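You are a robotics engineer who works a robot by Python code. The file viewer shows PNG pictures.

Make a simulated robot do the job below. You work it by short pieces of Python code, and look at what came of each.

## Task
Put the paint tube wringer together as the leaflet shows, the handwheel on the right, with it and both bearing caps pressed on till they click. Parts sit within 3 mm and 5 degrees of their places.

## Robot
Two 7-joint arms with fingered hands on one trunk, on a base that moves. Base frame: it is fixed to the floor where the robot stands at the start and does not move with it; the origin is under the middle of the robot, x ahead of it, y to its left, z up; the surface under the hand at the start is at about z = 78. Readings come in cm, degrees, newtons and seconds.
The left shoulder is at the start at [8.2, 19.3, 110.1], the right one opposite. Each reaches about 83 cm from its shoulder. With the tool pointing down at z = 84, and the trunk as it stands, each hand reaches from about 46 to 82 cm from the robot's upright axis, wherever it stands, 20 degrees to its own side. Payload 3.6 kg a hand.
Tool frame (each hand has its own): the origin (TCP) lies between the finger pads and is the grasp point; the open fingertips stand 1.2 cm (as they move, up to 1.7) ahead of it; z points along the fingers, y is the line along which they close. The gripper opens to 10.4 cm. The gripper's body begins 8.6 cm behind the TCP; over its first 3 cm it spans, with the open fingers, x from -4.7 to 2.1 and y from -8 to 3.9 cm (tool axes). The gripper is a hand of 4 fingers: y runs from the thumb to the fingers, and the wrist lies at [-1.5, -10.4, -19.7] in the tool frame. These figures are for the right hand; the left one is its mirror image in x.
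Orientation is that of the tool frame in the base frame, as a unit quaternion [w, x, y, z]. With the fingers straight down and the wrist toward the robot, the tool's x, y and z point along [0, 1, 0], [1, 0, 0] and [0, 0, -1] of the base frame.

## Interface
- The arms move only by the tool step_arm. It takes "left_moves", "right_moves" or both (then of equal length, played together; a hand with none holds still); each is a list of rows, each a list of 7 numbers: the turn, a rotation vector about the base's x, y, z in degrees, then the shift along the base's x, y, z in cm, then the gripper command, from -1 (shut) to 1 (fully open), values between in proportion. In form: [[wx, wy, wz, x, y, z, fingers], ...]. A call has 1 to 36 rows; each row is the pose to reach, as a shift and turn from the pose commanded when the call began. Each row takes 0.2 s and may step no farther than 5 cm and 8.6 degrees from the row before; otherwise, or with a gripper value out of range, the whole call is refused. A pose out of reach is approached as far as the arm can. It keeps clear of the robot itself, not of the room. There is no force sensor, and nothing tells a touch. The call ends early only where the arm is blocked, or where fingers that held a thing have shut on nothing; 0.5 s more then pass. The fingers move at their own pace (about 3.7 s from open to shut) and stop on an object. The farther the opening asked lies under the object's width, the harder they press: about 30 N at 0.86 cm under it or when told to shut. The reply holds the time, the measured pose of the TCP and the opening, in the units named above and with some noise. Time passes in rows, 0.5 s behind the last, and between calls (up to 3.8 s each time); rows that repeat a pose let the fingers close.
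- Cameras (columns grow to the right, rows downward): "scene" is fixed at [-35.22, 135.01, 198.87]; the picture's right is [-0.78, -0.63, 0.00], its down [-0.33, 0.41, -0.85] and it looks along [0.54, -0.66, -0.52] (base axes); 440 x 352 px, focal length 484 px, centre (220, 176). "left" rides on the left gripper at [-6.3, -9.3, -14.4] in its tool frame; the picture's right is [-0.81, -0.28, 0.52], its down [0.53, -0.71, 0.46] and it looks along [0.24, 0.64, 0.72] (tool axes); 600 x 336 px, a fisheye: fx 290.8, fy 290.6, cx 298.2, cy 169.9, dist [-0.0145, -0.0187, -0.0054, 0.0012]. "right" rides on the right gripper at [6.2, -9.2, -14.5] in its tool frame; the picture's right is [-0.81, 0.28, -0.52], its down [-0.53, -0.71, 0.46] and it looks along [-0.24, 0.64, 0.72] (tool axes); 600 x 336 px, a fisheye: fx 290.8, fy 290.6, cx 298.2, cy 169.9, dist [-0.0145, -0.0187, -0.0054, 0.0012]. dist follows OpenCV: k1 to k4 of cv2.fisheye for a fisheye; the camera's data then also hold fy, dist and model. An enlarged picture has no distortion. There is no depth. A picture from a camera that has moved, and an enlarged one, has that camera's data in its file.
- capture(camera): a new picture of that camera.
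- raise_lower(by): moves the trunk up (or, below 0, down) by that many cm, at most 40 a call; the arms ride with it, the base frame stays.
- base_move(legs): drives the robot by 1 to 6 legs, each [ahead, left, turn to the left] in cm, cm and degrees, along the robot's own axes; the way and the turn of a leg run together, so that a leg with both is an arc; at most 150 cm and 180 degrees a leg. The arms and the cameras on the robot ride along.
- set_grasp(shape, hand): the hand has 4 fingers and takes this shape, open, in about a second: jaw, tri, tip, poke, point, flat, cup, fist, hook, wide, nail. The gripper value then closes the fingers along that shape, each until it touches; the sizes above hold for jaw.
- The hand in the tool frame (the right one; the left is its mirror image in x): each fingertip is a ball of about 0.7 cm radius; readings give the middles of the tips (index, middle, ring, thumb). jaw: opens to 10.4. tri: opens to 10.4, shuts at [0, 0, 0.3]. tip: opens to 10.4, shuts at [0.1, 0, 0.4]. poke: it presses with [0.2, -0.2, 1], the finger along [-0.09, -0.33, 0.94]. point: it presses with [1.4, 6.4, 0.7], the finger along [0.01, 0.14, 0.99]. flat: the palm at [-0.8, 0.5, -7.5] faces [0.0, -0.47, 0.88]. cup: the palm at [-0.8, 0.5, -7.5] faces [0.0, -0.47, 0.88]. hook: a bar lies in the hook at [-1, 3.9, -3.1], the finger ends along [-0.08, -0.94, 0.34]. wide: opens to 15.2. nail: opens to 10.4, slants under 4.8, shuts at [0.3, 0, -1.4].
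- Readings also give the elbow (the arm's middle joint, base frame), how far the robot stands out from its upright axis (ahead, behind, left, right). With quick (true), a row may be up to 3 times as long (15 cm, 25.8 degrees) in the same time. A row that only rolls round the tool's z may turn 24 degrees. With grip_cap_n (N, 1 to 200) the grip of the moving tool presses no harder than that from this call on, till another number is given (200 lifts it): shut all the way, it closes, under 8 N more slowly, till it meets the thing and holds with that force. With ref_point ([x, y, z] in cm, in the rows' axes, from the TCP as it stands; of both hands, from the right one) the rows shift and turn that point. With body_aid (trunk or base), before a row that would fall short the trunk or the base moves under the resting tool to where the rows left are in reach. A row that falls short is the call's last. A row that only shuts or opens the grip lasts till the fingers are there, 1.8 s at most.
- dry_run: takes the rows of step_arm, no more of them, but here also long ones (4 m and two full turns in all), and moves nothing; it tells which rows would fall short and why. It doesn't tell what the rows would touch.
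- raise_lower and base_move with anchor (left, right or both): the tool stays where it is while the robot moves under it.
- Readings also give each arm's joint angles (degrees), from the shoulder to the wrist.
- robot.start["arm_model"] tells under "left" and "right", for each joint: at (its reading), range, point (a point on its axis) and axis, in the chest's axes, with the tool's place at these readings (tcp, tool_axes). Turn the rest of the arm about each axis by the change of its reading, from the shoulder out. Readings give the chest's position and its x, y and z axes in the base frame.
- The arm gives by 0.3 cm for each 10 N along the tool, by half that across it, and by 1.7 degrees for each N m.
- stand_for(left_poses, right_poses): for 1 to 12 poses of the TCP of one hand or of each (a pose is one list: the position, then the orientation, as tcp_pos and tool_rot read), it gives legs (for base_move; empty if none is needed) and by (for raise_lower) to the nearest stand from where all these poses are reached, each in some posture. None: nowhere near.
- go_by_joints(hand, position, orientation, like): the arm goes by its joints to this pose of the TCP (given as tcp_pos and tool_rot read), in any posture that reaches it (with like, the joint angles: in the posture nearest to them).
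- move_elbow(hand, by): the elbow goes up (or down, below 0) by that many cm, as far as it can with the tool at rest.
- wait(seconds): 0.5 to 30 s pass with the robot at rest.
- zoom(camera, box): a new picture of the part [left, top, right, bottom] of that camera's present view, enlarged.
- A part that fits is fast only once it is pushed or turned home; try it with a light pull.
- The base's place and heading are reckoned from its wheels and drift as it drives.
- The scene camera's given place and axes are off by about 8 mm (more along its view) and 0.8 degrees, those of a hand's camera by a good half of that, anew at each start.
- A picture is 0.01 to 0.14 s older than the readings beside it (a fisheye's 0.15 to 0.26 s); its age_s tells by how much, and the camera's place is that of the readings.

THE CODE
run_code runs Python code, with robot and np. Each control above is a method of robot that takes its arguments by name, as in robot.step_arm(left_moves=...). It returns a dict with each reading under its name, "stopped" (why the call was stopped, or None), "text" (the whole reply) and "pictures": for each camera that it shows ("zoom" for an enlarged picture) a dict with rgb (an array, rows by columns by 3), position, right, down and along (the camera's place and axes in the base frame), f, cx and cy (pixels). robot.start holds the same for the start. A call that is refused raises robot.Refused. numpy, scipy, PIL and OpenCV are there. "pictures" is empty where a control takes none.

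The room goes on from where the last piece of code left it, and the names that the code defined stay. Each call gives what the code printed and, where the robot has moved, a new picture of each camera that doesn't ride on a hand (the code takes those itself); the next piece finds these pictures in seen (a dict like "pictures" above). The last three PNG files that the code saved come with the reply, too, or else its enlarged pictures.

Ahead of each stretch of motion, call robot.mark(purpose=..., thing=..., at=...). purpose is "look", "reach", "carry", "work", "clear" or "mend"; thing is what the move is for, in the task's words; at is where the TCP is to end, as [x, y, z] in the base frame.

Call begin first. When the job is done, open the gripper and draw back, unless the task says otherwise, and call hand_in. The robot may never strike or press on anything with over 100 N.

Request:
begin()

```text
The code runs in /workdir/runs/start0.
clock: 0.0
left_tcp_pos: [48.81, 32.63, 108.59]
left_tool_rot: [0.001, 0.707, 0.708, 0.0]
left_gripper_width: 10.37
left_shape: jaw
left_fingertips: [[-0.68, 5.81, 0.3], [1.05, 5.9, 0.38], [2.84, 6.02, 0.05], [0.04, -5.93, 0.2]]
left_joint angles: [95.9, 56.1, -13.9, 112.5, 66.2, -115.1, 29.2]
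left_elbow: [25.6, 44.9, 104.58]
right_tcp_pos: [55.93, -17.04, 103.86]
right_tool_rot: [-0.001, 0.707, 0.707, 0.001]
right_gripper_width: 10.37
right_shape: jaw
right_fingertips: [[0.63, 5.84, 0.33], [-1.16, 5.92, 0.39], [-2.78, 5.87, 0.0], [-0.03, -5.87, 0.15]]
right_joint angles: [100.4, 31.9, -31.4, 108.8, 46.3, -115.2, 40.6]
right_elbow: [34.59, -34.53, 102.24]
trunk travel left (down, up): [-33.3, 20.3]
robot x, y, heading: [-0.09, -0.3, -0.1]
stands out: [63.6, 27.8, 52.5, 42.0]
chest position: [6.43, 0.01, 111.25]
chest axes: [[0.8427, 0.0, -0.5383], [0.0, 1.0, 0.0], [0.5383, 0.0, 0.8427]]
at 0 s; pictures: scene
```

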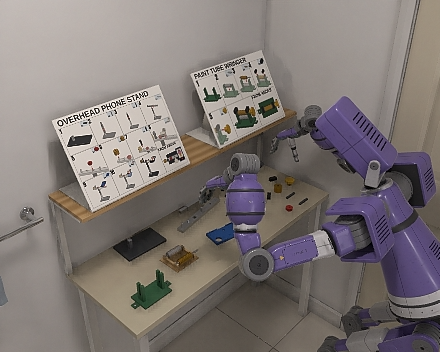

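```python
from PIL import Image
import json
def sv(p,name):
    Image.fromarray(p['rgb'].astype(np.uint8)).save(name)
r=robot.zoom(camera='scene',box=[185,45,295,150]); p=r['pictures']['zoom']; print(p['rgb'].shape, r['text']); sv(p,'z1.png')
r=robot.zoom(camera='scene',box=[100,210,240,320]); p=r['pictures']['zoom']; sv(p,'z2.png')
r=robot.zoom(camera='scene',box=[235,160,335,240]); p=r['pictures']['zoom']; sv(p,'z3.png')
print(robot.start.keys())
print(robot.start['arm_model'])
```

```text
(352, 440, 3) 3.35 times; it has an f, cx and cy of its own
dict_keys(['stopped', 'text', 'clock', 'left_tcp_pos', 'left_tool_rot', 'left_gripper_width', 'left_shape', 'left_fingertips', 'left_joint angles', 'left_elbow', 'right_tcp_pos', 'right_tool_rot', 'right_gripper_width', 'right_shape', 'right_fingertips', 'right_joint angles', 'right_elbow', 'trunk travel left (down, up)', 'robot x, y, heading', 'stands out', 'chest position', 'chest axes', 'pictures', 'arm_model'])
{'left': {'at': [95.93, 56.05, -13.94, 112.5, 66.17, -115.1, 29.2], 'range': [[-66.0, 170.0], [-23.0, 147.0], [-147.0, 147.0], [2.0, 144.0], [-164.0, 164.0], [-115.0, 115.0], [-172.0, 172.0]], 'point': [[2.0, 12.46, 0.0], [2.0, 19.26, 0.0], [7.2, 27.03, 0.54], [19.62, 44.75, 4.67], [20.1, 42.76, 14.12], [17.73, 34.11, 31.53], [22.88, 34.11, 29.61]], 'axis': [[0.0, -1.0, 0.0], [-0.1033, 0.0, 0.9947], [-0.5555, -0.8295, -0.0577], [0.8257, -0.542, -0.1565], [0.1215, 0.4417, -0.8889], [-0.1703, -0.873, -0.4571], [-0.9371, -0.0001, 0.3492]], 'slides': [False, False, False, False, False, False, False], 'tcp': [37.14, 32.61, 20.53], 'tool_axes': [[-0.0001, 1.0, -0.0001], [0.8428, 0.0001, 0.5382], [0.5382, 0.0, -0.8428]]}, 'right': {'at': [100.45, 31.91, -31.44, 108.78, 46.33, -115.17, 40.63], 'range': [[-66.0, 170.0], [-23.0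, 147.0], [-147.0, 147.0], [2.0, 144.0], [-164.0, 164.0], [-115.0, 115.0], [-172.0, 172.0]], 'point': [[2.0, -12.46, 0.0], [2.0, -19.26, 0.0], [9.81, -24.21, 1.44], [28.39, -34.46, 7.39], [29.34, -30.07, 15.95], [26.24, -18.53, 31.47], [31.39, -18.53, 29.55]], 'axis': [[0.0, -1.0, 0.0], [0.1813, 0.0, -0.9834], [0.8348, -0.5286, 0.1539], [-0.5381, -0.7243, 0.4312], [-0.1584, 0.5894, 0.7922], [0.2273, -0.759, 0.6101], [0.937, -0.0002, -0.3493]], 'slides': [False, False, False, False, False, False, False], 'tcp': [45.65, -17.03, 20.46], 'tool_axes': [[0.0002, 1.0, 0.0001], [0.8429, -0.0002, 0.5381], [0.5381, 0.0, -0.8429]]}}
at 0 s; pictures: z1.png, z2.png, z3.png
```

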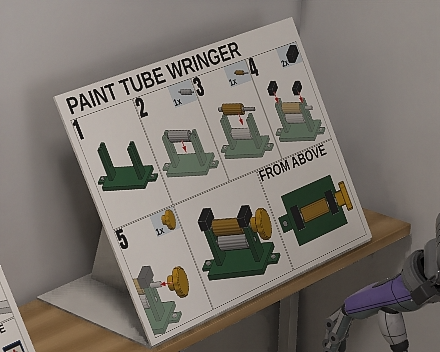

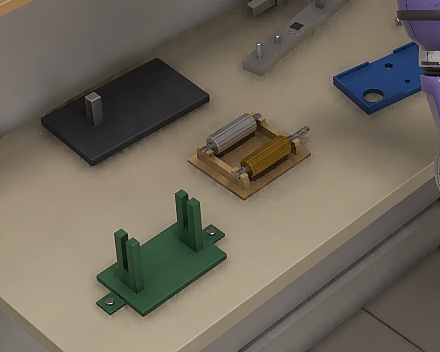

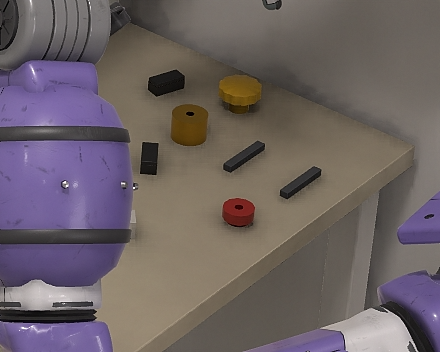

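```python
def zm(cam,box,name=None,scale=2):
    r=robot.zoom(camera=cam,box=box); p=r['pictures']['zoom']
    if name:
        im=Image.fromarray(p['rgb'].astype(np.uint8)); im=im.resize((im.width*scale,im.height*scale),Image.LANCZOS); im.save(name)
    return p
zm('scene',[192,62,242,102],'z1.png'); zm('scene',[228,52,278,92],'z2.png'); zm('scene',[203,97,253,137],'z3.png')
```

```text
at 0 s; pictures: z1.png, z2.png, z3.png
```

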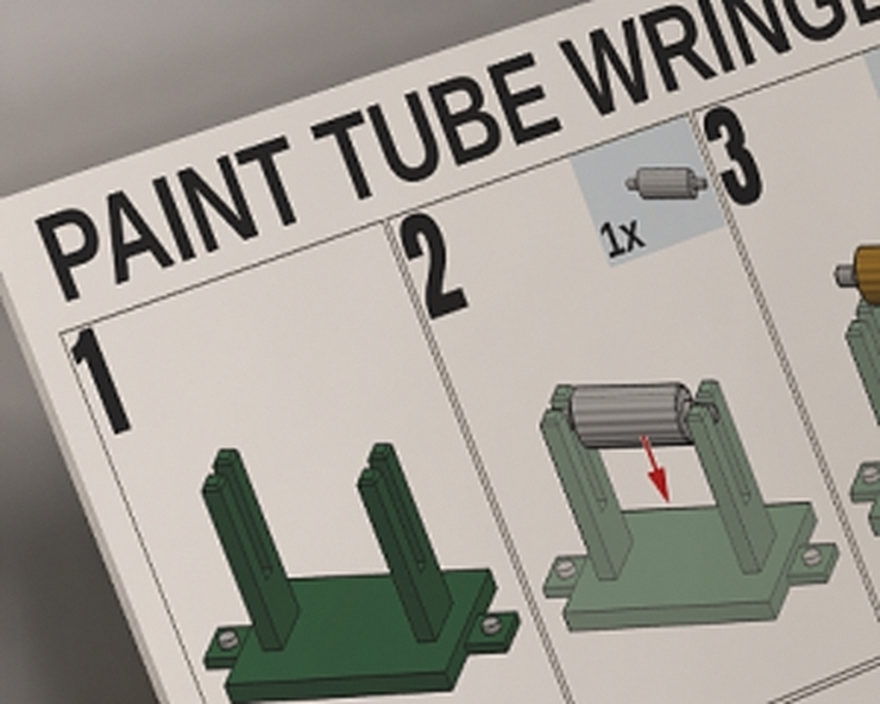

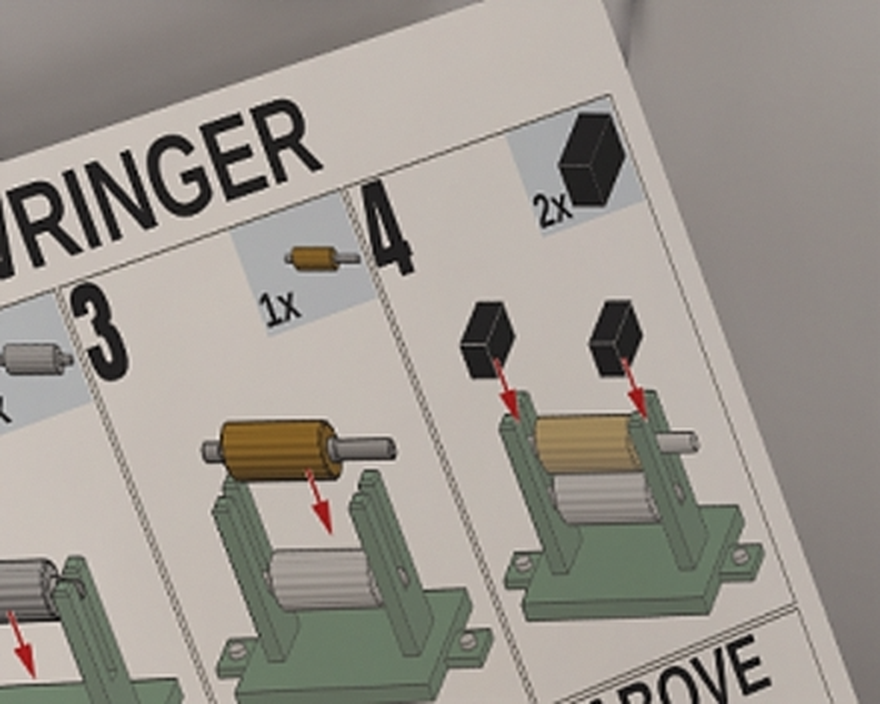

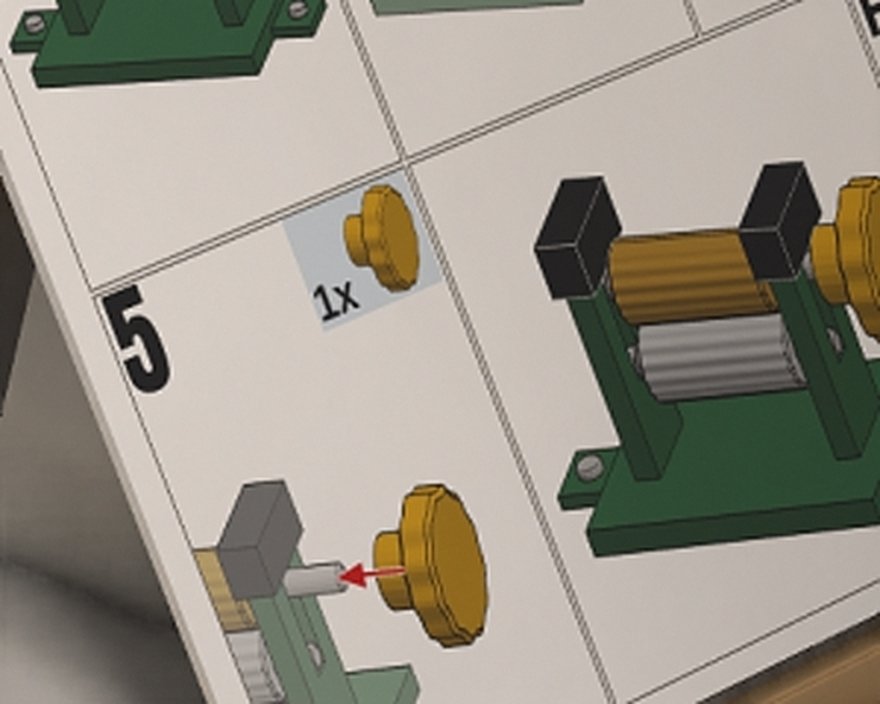

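```python
zm('scene',[232,88,288,132],'z1.png')
def cap(cam,name=None,scale=2):
    r=robot.capture(camera=cam); p=r['pictures'][cam]
    if name:
        im=Image.fromarray(p['rgb'].astype(np.uint8)); im=im.resize((im.width*scale,im.height*scale),Image.LANCZOS); im.save(name)
    return p
pl0=cap('left','z2.png'); pr0=cap('right','z3.png')
print({k:v for k,v in pl0.items() if k!='rgb'})
print({k:v for k,v in pr0.items() if k!='rgb'})
```

```text
{'position': array([ 39.46,  26.23, 122.97]), 'right': array([-0.2755, -0.8098, -0.518 ]), 'down': array([-0.7135,  0.5333, -0.4544]), 'along': array([ 0.6443,  0.2444, -0.7247]), 'f': 290.8, 'cx': 298.2, 'cy': 169.9, 'fy': 290.6, 'dist': array([-0.0145, -0.0187, -0.0054,  0.0012]), 'model': 'fisheye', 'age_s': 0.241}
{'position': array([ 46.83, -10.76, 118.39]), 'right': array([ 0.2749, -0.811 ,  0.5164]), 'down': array([-0.714 , -0.532 , -0.4553]), 'along': array([ 0.6439, -0.2435, -0.7253]), 'f': 290.8, 'cx': 298.2, 'cy': 169.9, 'fy': 290.6, 'dist': array([-0.0145, -0.0187, -0.0054,  0.0012]), 'model': 'fisheye', 'age_s': 0.194}
at 0 s; pictures: z1.png, z2.png, z3.png
```

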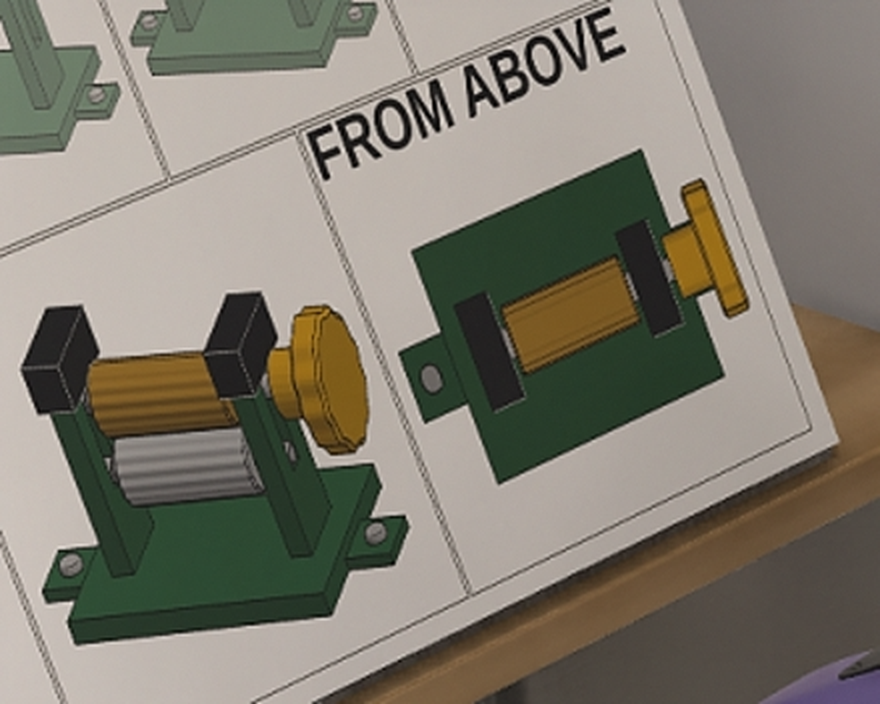

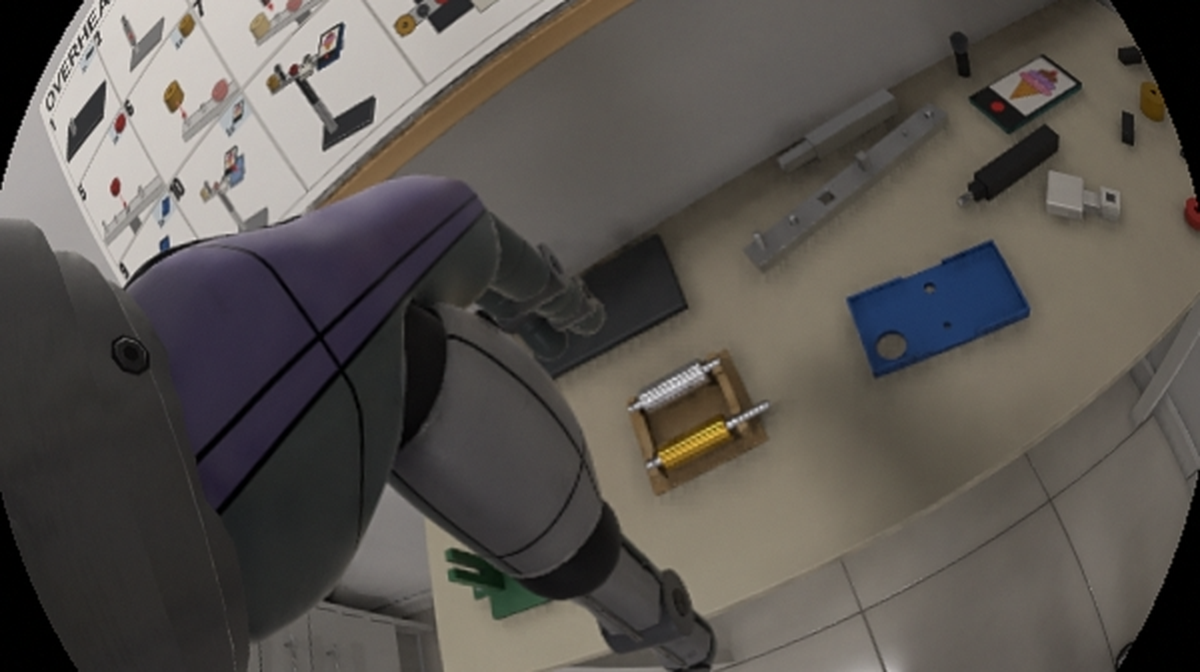

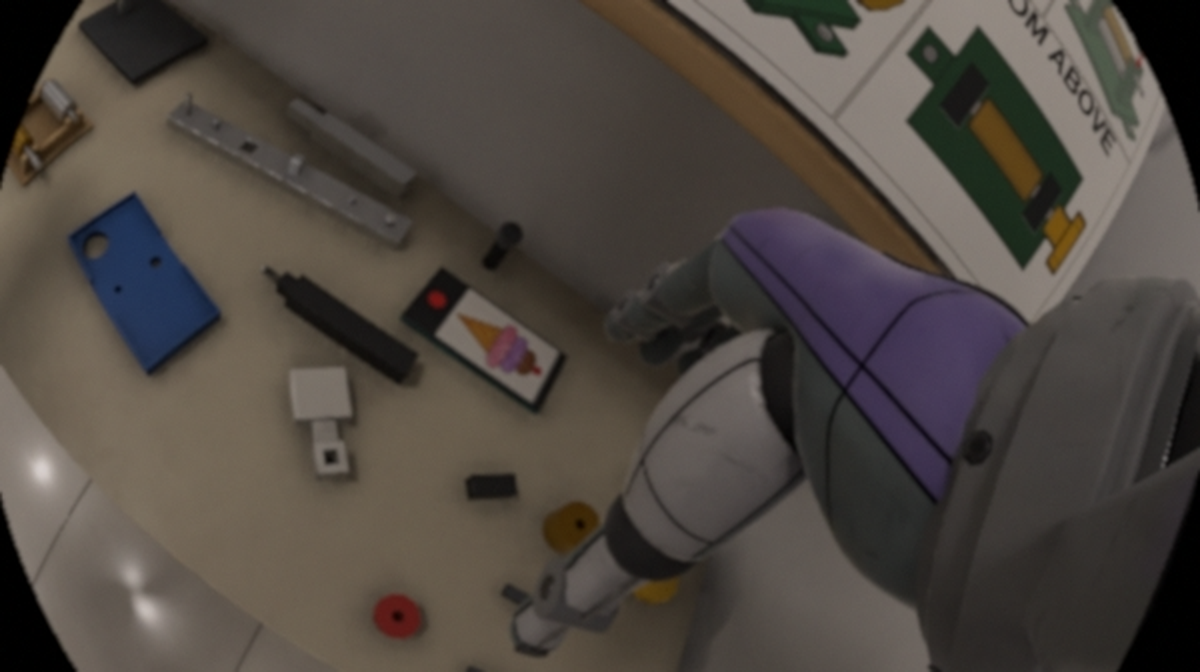

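```python
import cv2
from scipy.spatial.transform import Rotation as Rot
from scipy.optimize import least_squares
np.set_printoptions(precision=2,suppress=True)
def ray(p,u,v):
    if p.get('model')=='fisheye':
        K=np.array([[p['f'],0,p['cx']],[0,p['fy'],p['cy']],[0,0,1.]])
        xy=cv2.fisheye.undistortPoints(np.array([[[u,v]]],float),K,np.array(p['dist'],float))[0,0]
    else:
        xy=[(u-p['cx'])/p['f'],(v-p['cy'])/p.get('fy',p['f'])]
    d=np.array(p['right'])*xy[0]+np.array(p['down'])*xy[1]+np.array(p['along'])
    return np.array(p['position'],float),d/np.linalg.norm(d)
def onz(p,u,v,z):
    o,d=ray(p,u,v); return o+d*(z-o[2])/d[2]
def proj(p,X):
    X=np.atleast_2d(np.array(X,float))-np.array(p['position'])
    c=np.stack([X@np.array(p['right']),X@np.array(p['down']),X@np.array(p['along'])],1)
    if p.get('model')=='fisheye':
        r=np.hypot(c[:,0],c[:,1]); th=np.arctan2(r,c[:,2]); k=p['dist']
        td=th*(1+k[0]*th**2+k[1]*th**4+k[2]*th**6+k[3]*th**8)
        return np.stack([p['cx']+p['f']*td*c[:,0]/r,p['cy']+p['fy']*td*c[:,1]/r],1)
    return np.stack([p['cx']+p['f']*c[:,0]/c[:,2],p['cy']+p.get('fy',p['f'])*c[:,1]/c[:,2]],1)
def tri(obs):
    A=np.zeros((3,3));b=np.zeros(3);rs=[]
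    for p,u,v in obs:
        o,d=ray(p,u,v); M=np.eye(3)-np.outer(d,d); A+=M; b+=M@o; rs.append((o,M))
    X=np.linalg.solve(A,b); return X,[round(float(np.linalg.norm(M@(X-o))),2) for o,M in rs]
sF=zm('scene',[124,264,179,312],'z1.png'); sC=zm('scene',[156,238,206,278],'z2.png'); sR=zm('scene',[260,168,310,208],'z3.png')
for p in (sF,sC,sR): print({k:v for k,v in p.items() if k!='rgb'},p['rgb'].shape)
```

```text
{'position': array([-35.22, 135.01, 198.87]), 'right': array([-0.78, -0.63,  0.  ]), 'down': array([-0.33,  0.41, -0.85]), 'along': array([ 0.54, -0.66, -0.52]), 'f': 3546.1, 'cx': 722.3, 'cy': -645.3, 'age_s': 0.023} (352, 440, 3)
{'position': array([-35.22, 135.01, 198.87]), 'right': array([-0.78, -0.63,  0.  ]), 'down': array([-0.33,  0.41, -0.85]), 'along': array([ 0.54, -0.66, -0.52]), 'f': 4255.3, 'cx': 563.2, 'cy': -545.6, 'age_s': 0.023} (352, 440, 3)
{'position': array([-35.22, 135.01, 198.87]), 'right': array([-0.78, -0.63,  0.  ]), 'down': array([-0.33,  0.41, -0.85]), 'along': array([ 0.54, -0.66, -0.52]), 'f': 4255.3, 'cx': -352.0, 'cy': 70.4, 'age_s': 0.023} (352, 440, 3)
at 0 s; pictures: z1.png, z2.png, z3.png
```

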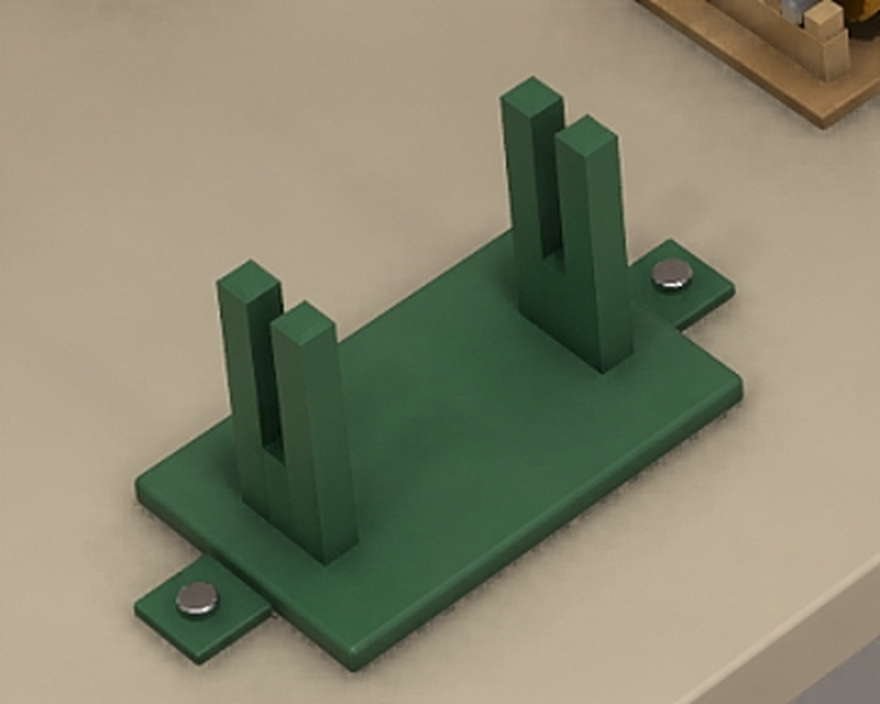

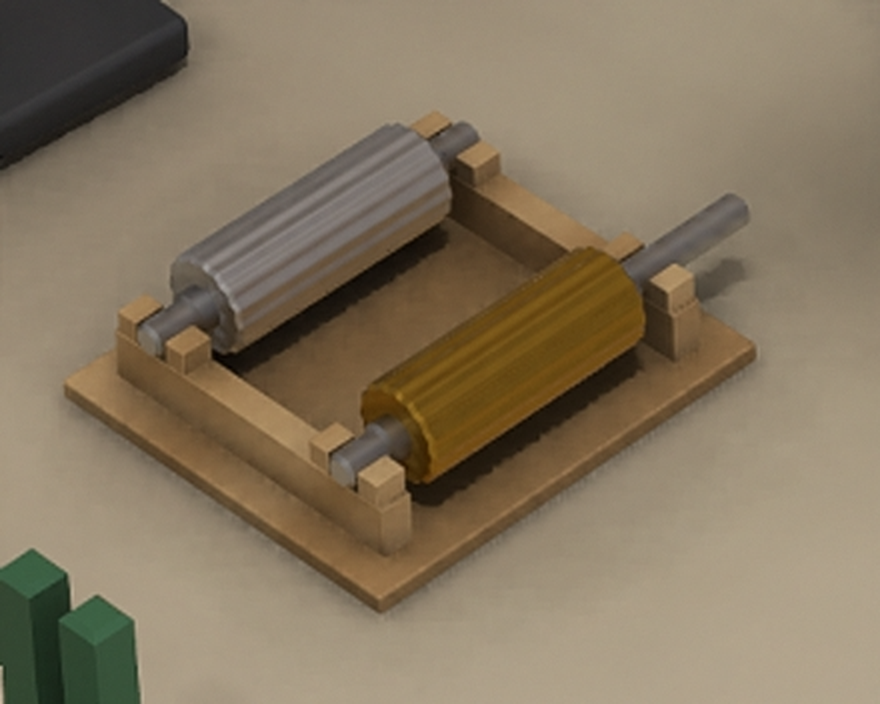

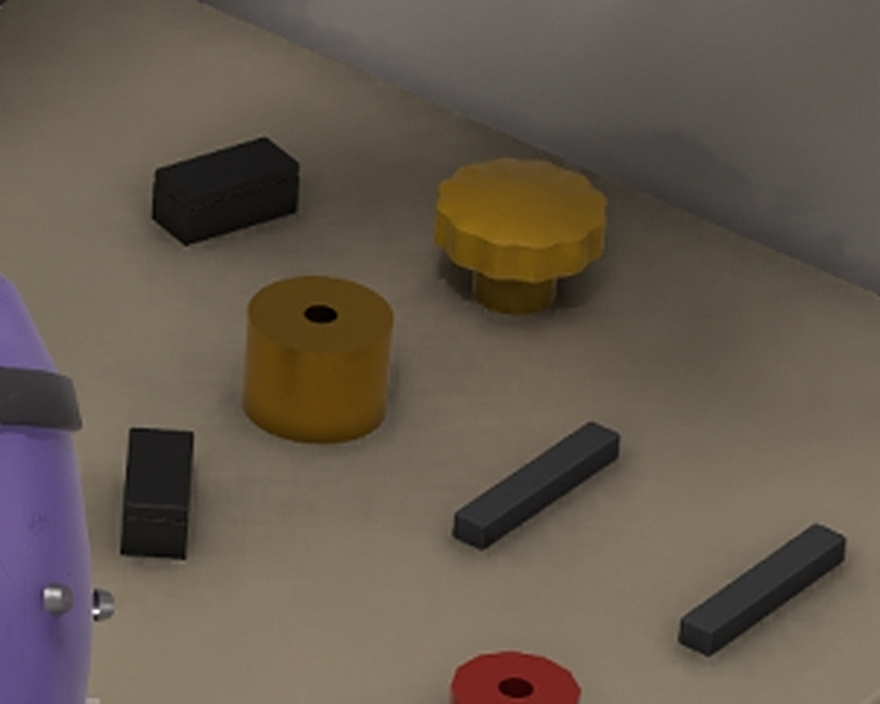

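```python
print(sF['right'].tolist(),sF['along'].tolist())
def Z(p,u,v,z): return onz(p,u/2,v/2,z)
print('frame base corners bottom', [Z(sF,*q,78) for q in [(137,499),(355,672),(743,400)]])
print('tabs',[Z(sF,*q,78.3) for q in [(198,600),(672,276)]])
for q in [(243,501),(325,563),(357,543),(521,314),(602,373),(633,352)]: print('post base',Z(sF,*q,79))
def height(p,B,u,v):
    o,d=ray(p,u/2,v/2); t=((B[:2]-o[:2])@d[:2])/(d[:2]@d[:2]); return o+d*t
print(height(sF,Z(sF,325,563,79),303,345),height(sF,Z(sF,602,373,79),586,156))
print('cradle',[Z(sC,*q,78) for q in [(66,398),(383,611),(757,357)]])
print('cap1',[Z(sR,*q,78) for q in [(153,217),(186,243),(297,210)]])
print('cap2',[Z(sR,*q,78) for q in [(121,553),(186,558)]])
print(height(sR,Z(sR,186,243,78),187,196),height(sR,Z(sR,186,558,78),188,507))
print('wheel',Z(sR,514,292,78))
print('brass',Z(sR,315,402,78))
zl=zm('left',[300,160,400,260],'z1.png'); zr=zm('right',[210,200,370,336],'z2.png'); zl2=zm('left',[205,255,305,325],'z3.png')
print(zl['rgb'].shape)
```

```text
[-0.7763, -0.6304, 0.0] [0.5373, -0.6616, -0.523]
frame base corners bottom [array([62.59, 62.47, 78.  ]), array([54.83, 62.95, 78.  ]), array([53.91, 51.38, 78.  ])]
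tabs [array([58.94, 63.88, 78.3 ]), array([57.85, 49.7 , 78.3 ])]
post base [59.85 61.59 79.  ]
post base [56.99 61.72 79.  ]
post base [56.87 60.84 79.  ]
post base [59.19 53.35 79.  ]
post base [56.34 53.52 79.  ]
post base [56.26 52.57 79.  ]
[56.95 61.67 85.74] [56.3  53.48 85.8 ]
cradle [array([68.42, 42.94, 78.  ]), array([58.76, 43.45, 78.  ]), array([57.94, 32.75, 78.  ])]
cap1 [array([ 68.69, -29.32,  78.  ]), array([ 67.27, -28.8 ,  78.  ]), array([ 65.89, -32.05,  78.  ])]
cap2 [array([ 60.33, -15.58,  78.  ]), array([ 58.94, -16.43,  78.  ])]
[ 67.32 -28.77  79.47] [ 58.96 -16.41  79.54]
wheel [ 59.19 -32.23  78.  ]
brass [ 60.35 -24.48  78.  ]
(600, 600, 3)
at 0 s; pictures: z1.png, z2.png, z3.png
```

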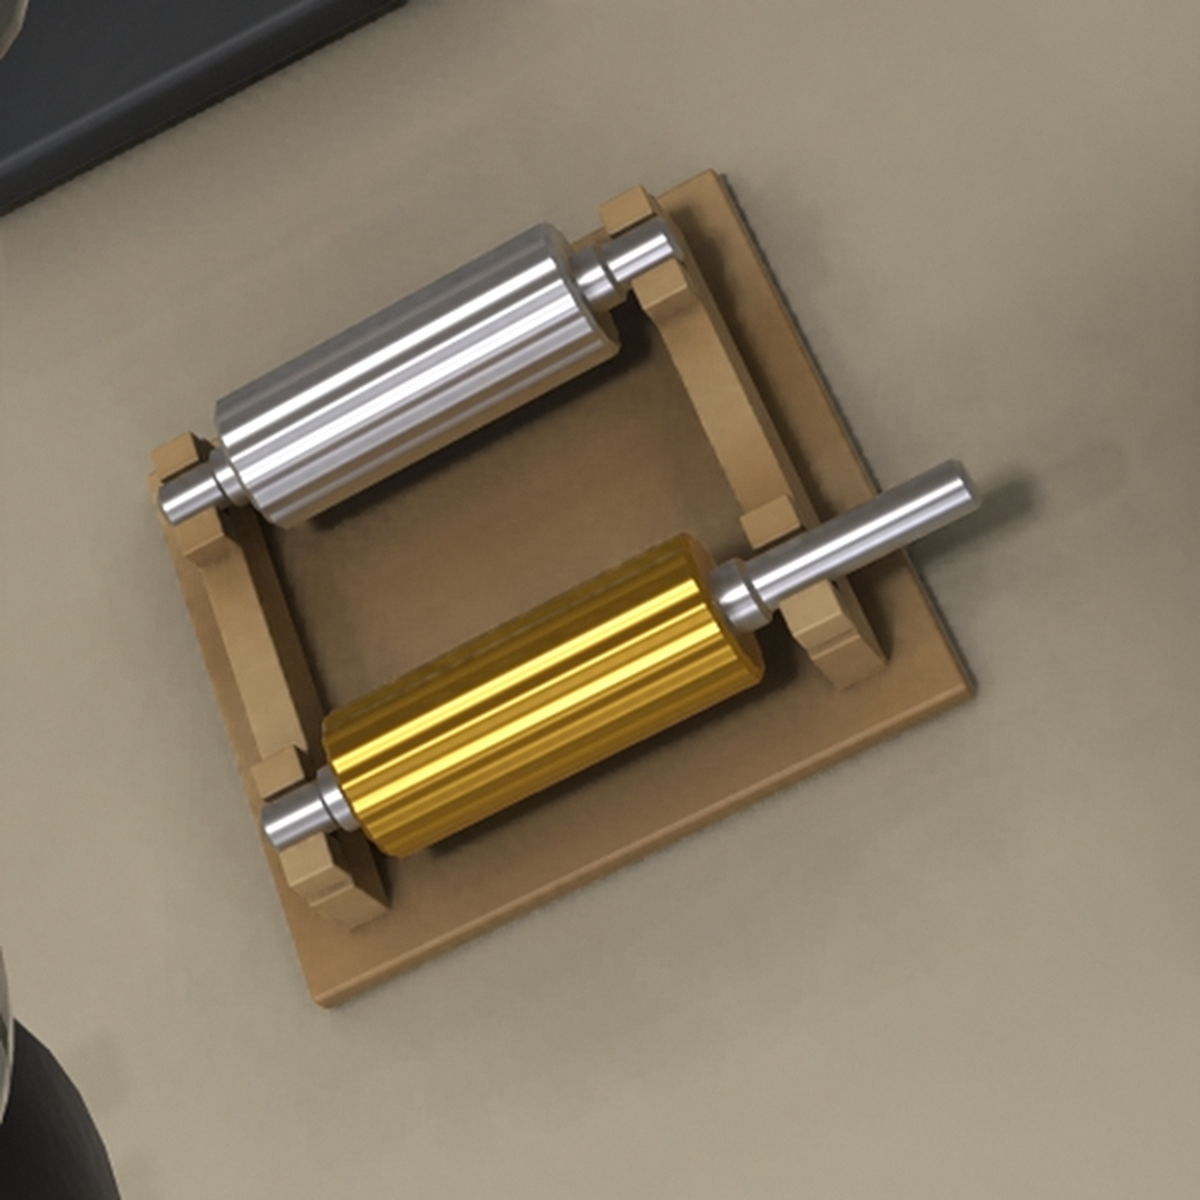

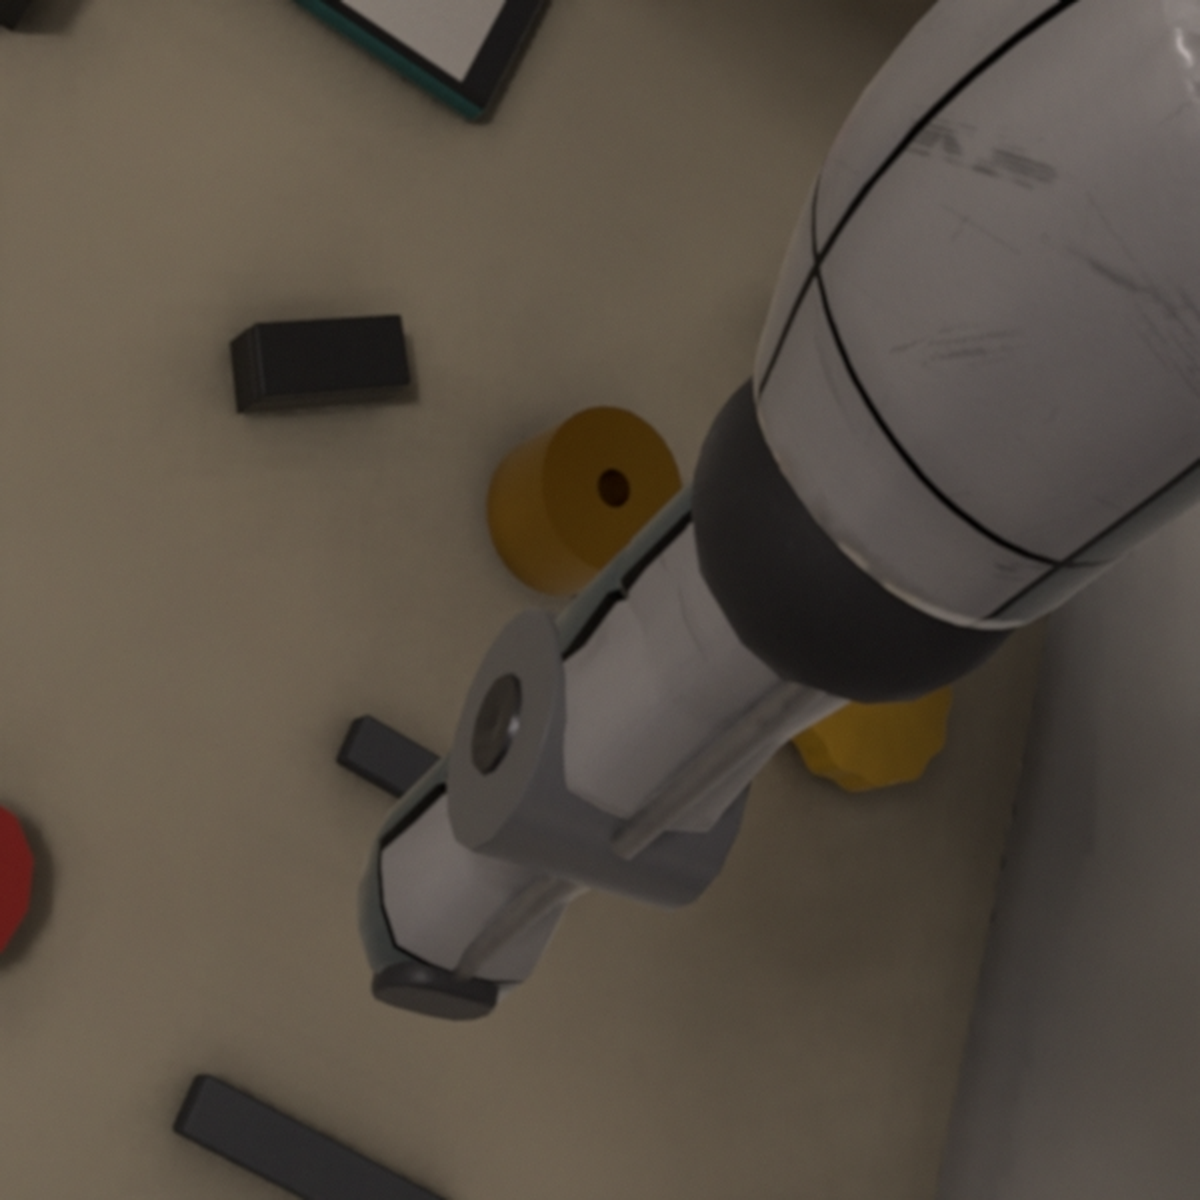

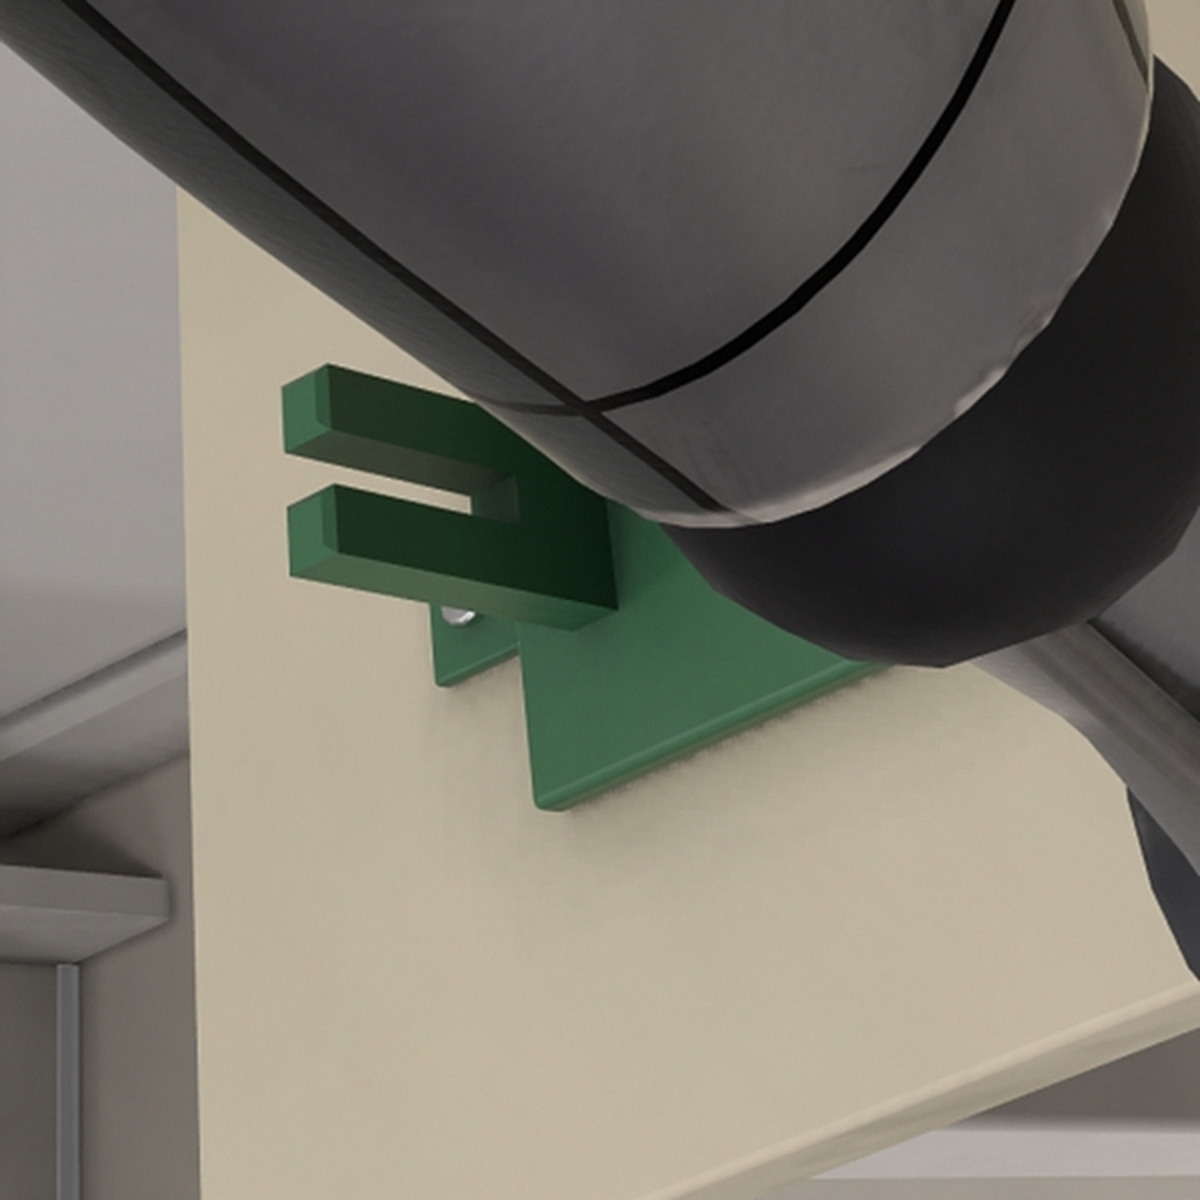

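```python
def T(*obs): return tri([(p,u/2,v/2) for p,u,v in obs])
print('cradle c',T((sC,383,611),(zl,326,1008)),Z(zl,326,1008,78))
print('cradle c2',T((sC,757,357),(zl,975,692)),Z(zl,975,692,78))
print('frame c',T((sF,355,672),(zl2,560,811)),Z(zl2,560,811,78))
print('post top',T((sF,303,345),(zl2,289,575)))
print('cap2',T((sR,186,558),(zr,237,413)),Z(zr,237,413,78),T((sR,121,553),(zr,231,343)))
print('weight hole',T((sR,320,314),(zr,613,487)))
s0=cap('scene','z1.png',3)
s1=zm('scene',[0,140,220,352],'z2.png'); s2=zm('scene',[220,80,440,330],'z3.png')
```

```text
cradle c (array([60.7 , 41.9 , 76.01]), [0.32, 0.32]) [60.12 41.36 78.  ]
cradle c2 (array([60.36, 30.5 , 75.35]), [0.32, 0.32]) [59.52 30.36 78.  ]
frame c (array([56.  , 62.21, 76.78]), [0.22, 0.22]) [55.79 61.39 78.  ]
post top (array([58.46, 60.77, 84.47]), [0.37, 0.37])
cap2 (array([ 62.52, -20.42,  74.81]), [0.99, 0.99]) [ 62.29 -19.46  78.  ] (array([ 63.9 , -19.5 ,  74.91]), [0.99, 0.99])
weight hole (array([ 64.46, -29.4 ,  77.02]), [1.0, 1.0])
at 0 s; pictures: z1.png, z2.png, z3.png
```

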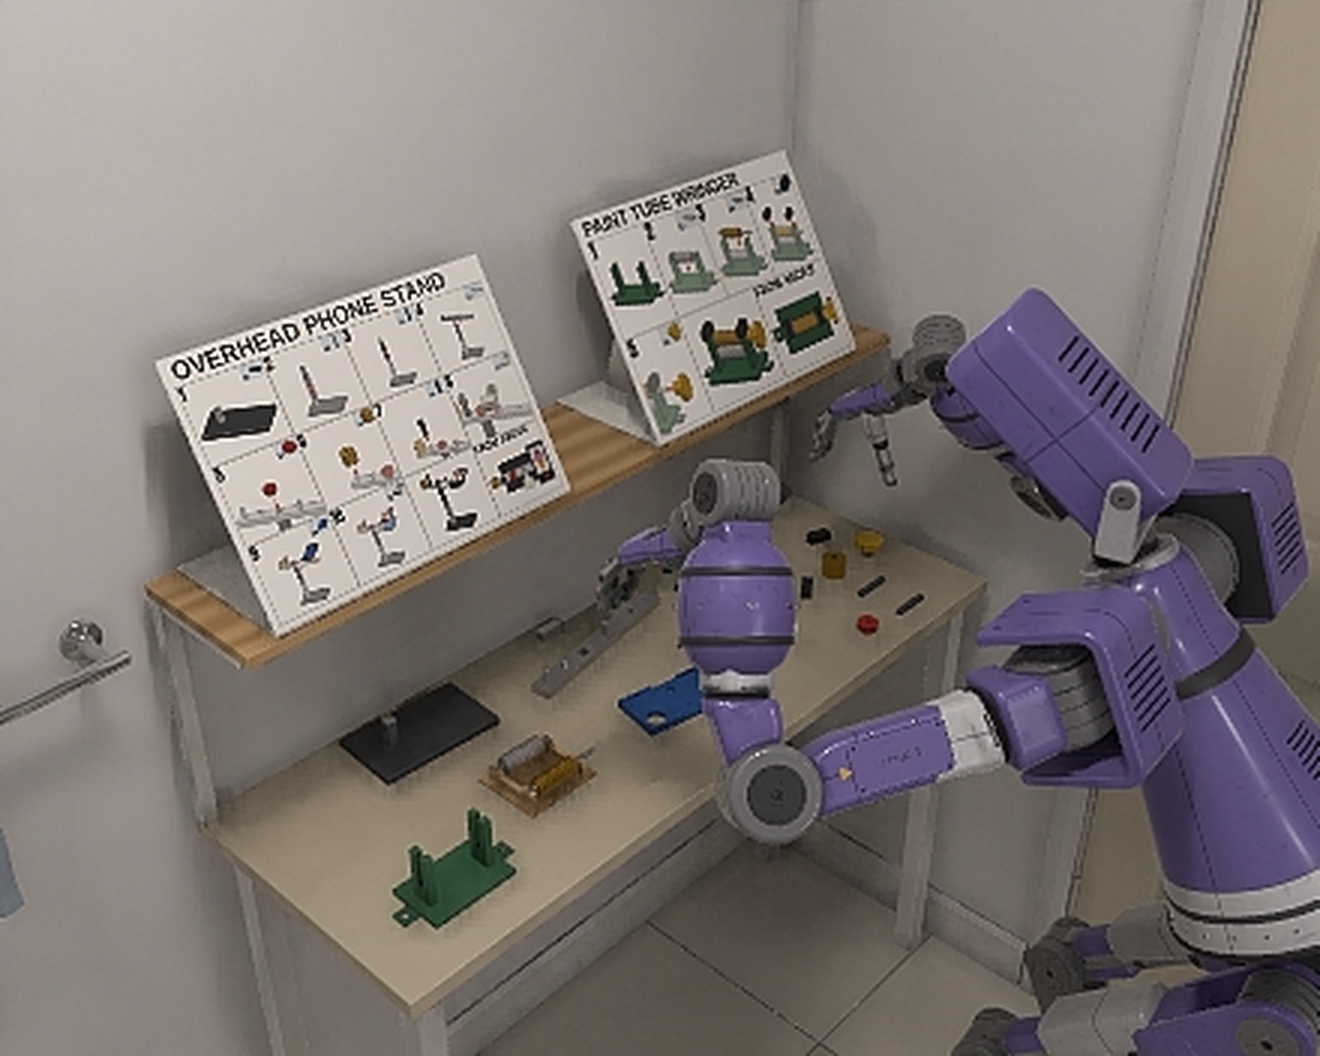

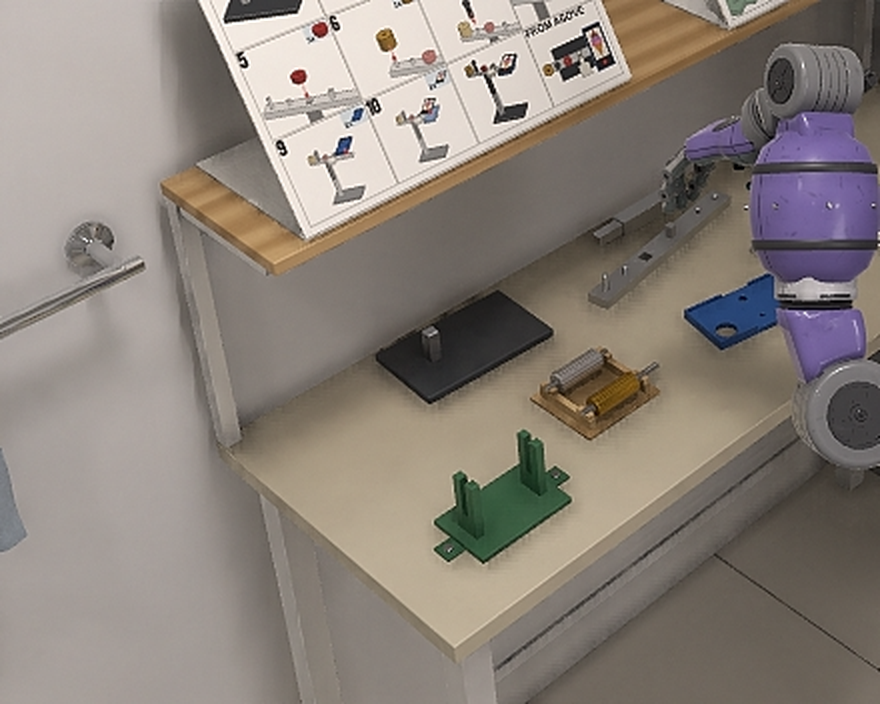

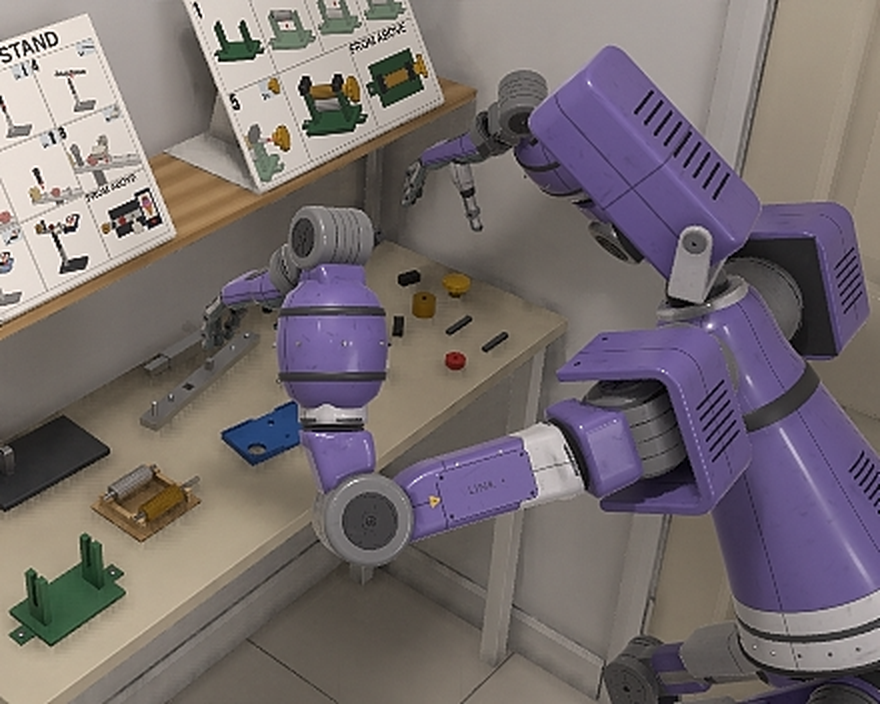

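```python
bl=zm('left',[415,100,525,210],'z1.png'); br=zm('right',[20,85,130,195],'z2.png'); bs=zm('scene',[170,195,240,250],'z3.png')
```

```text
at 0 s; pictures: z1.png, z2.png, z3.png
```

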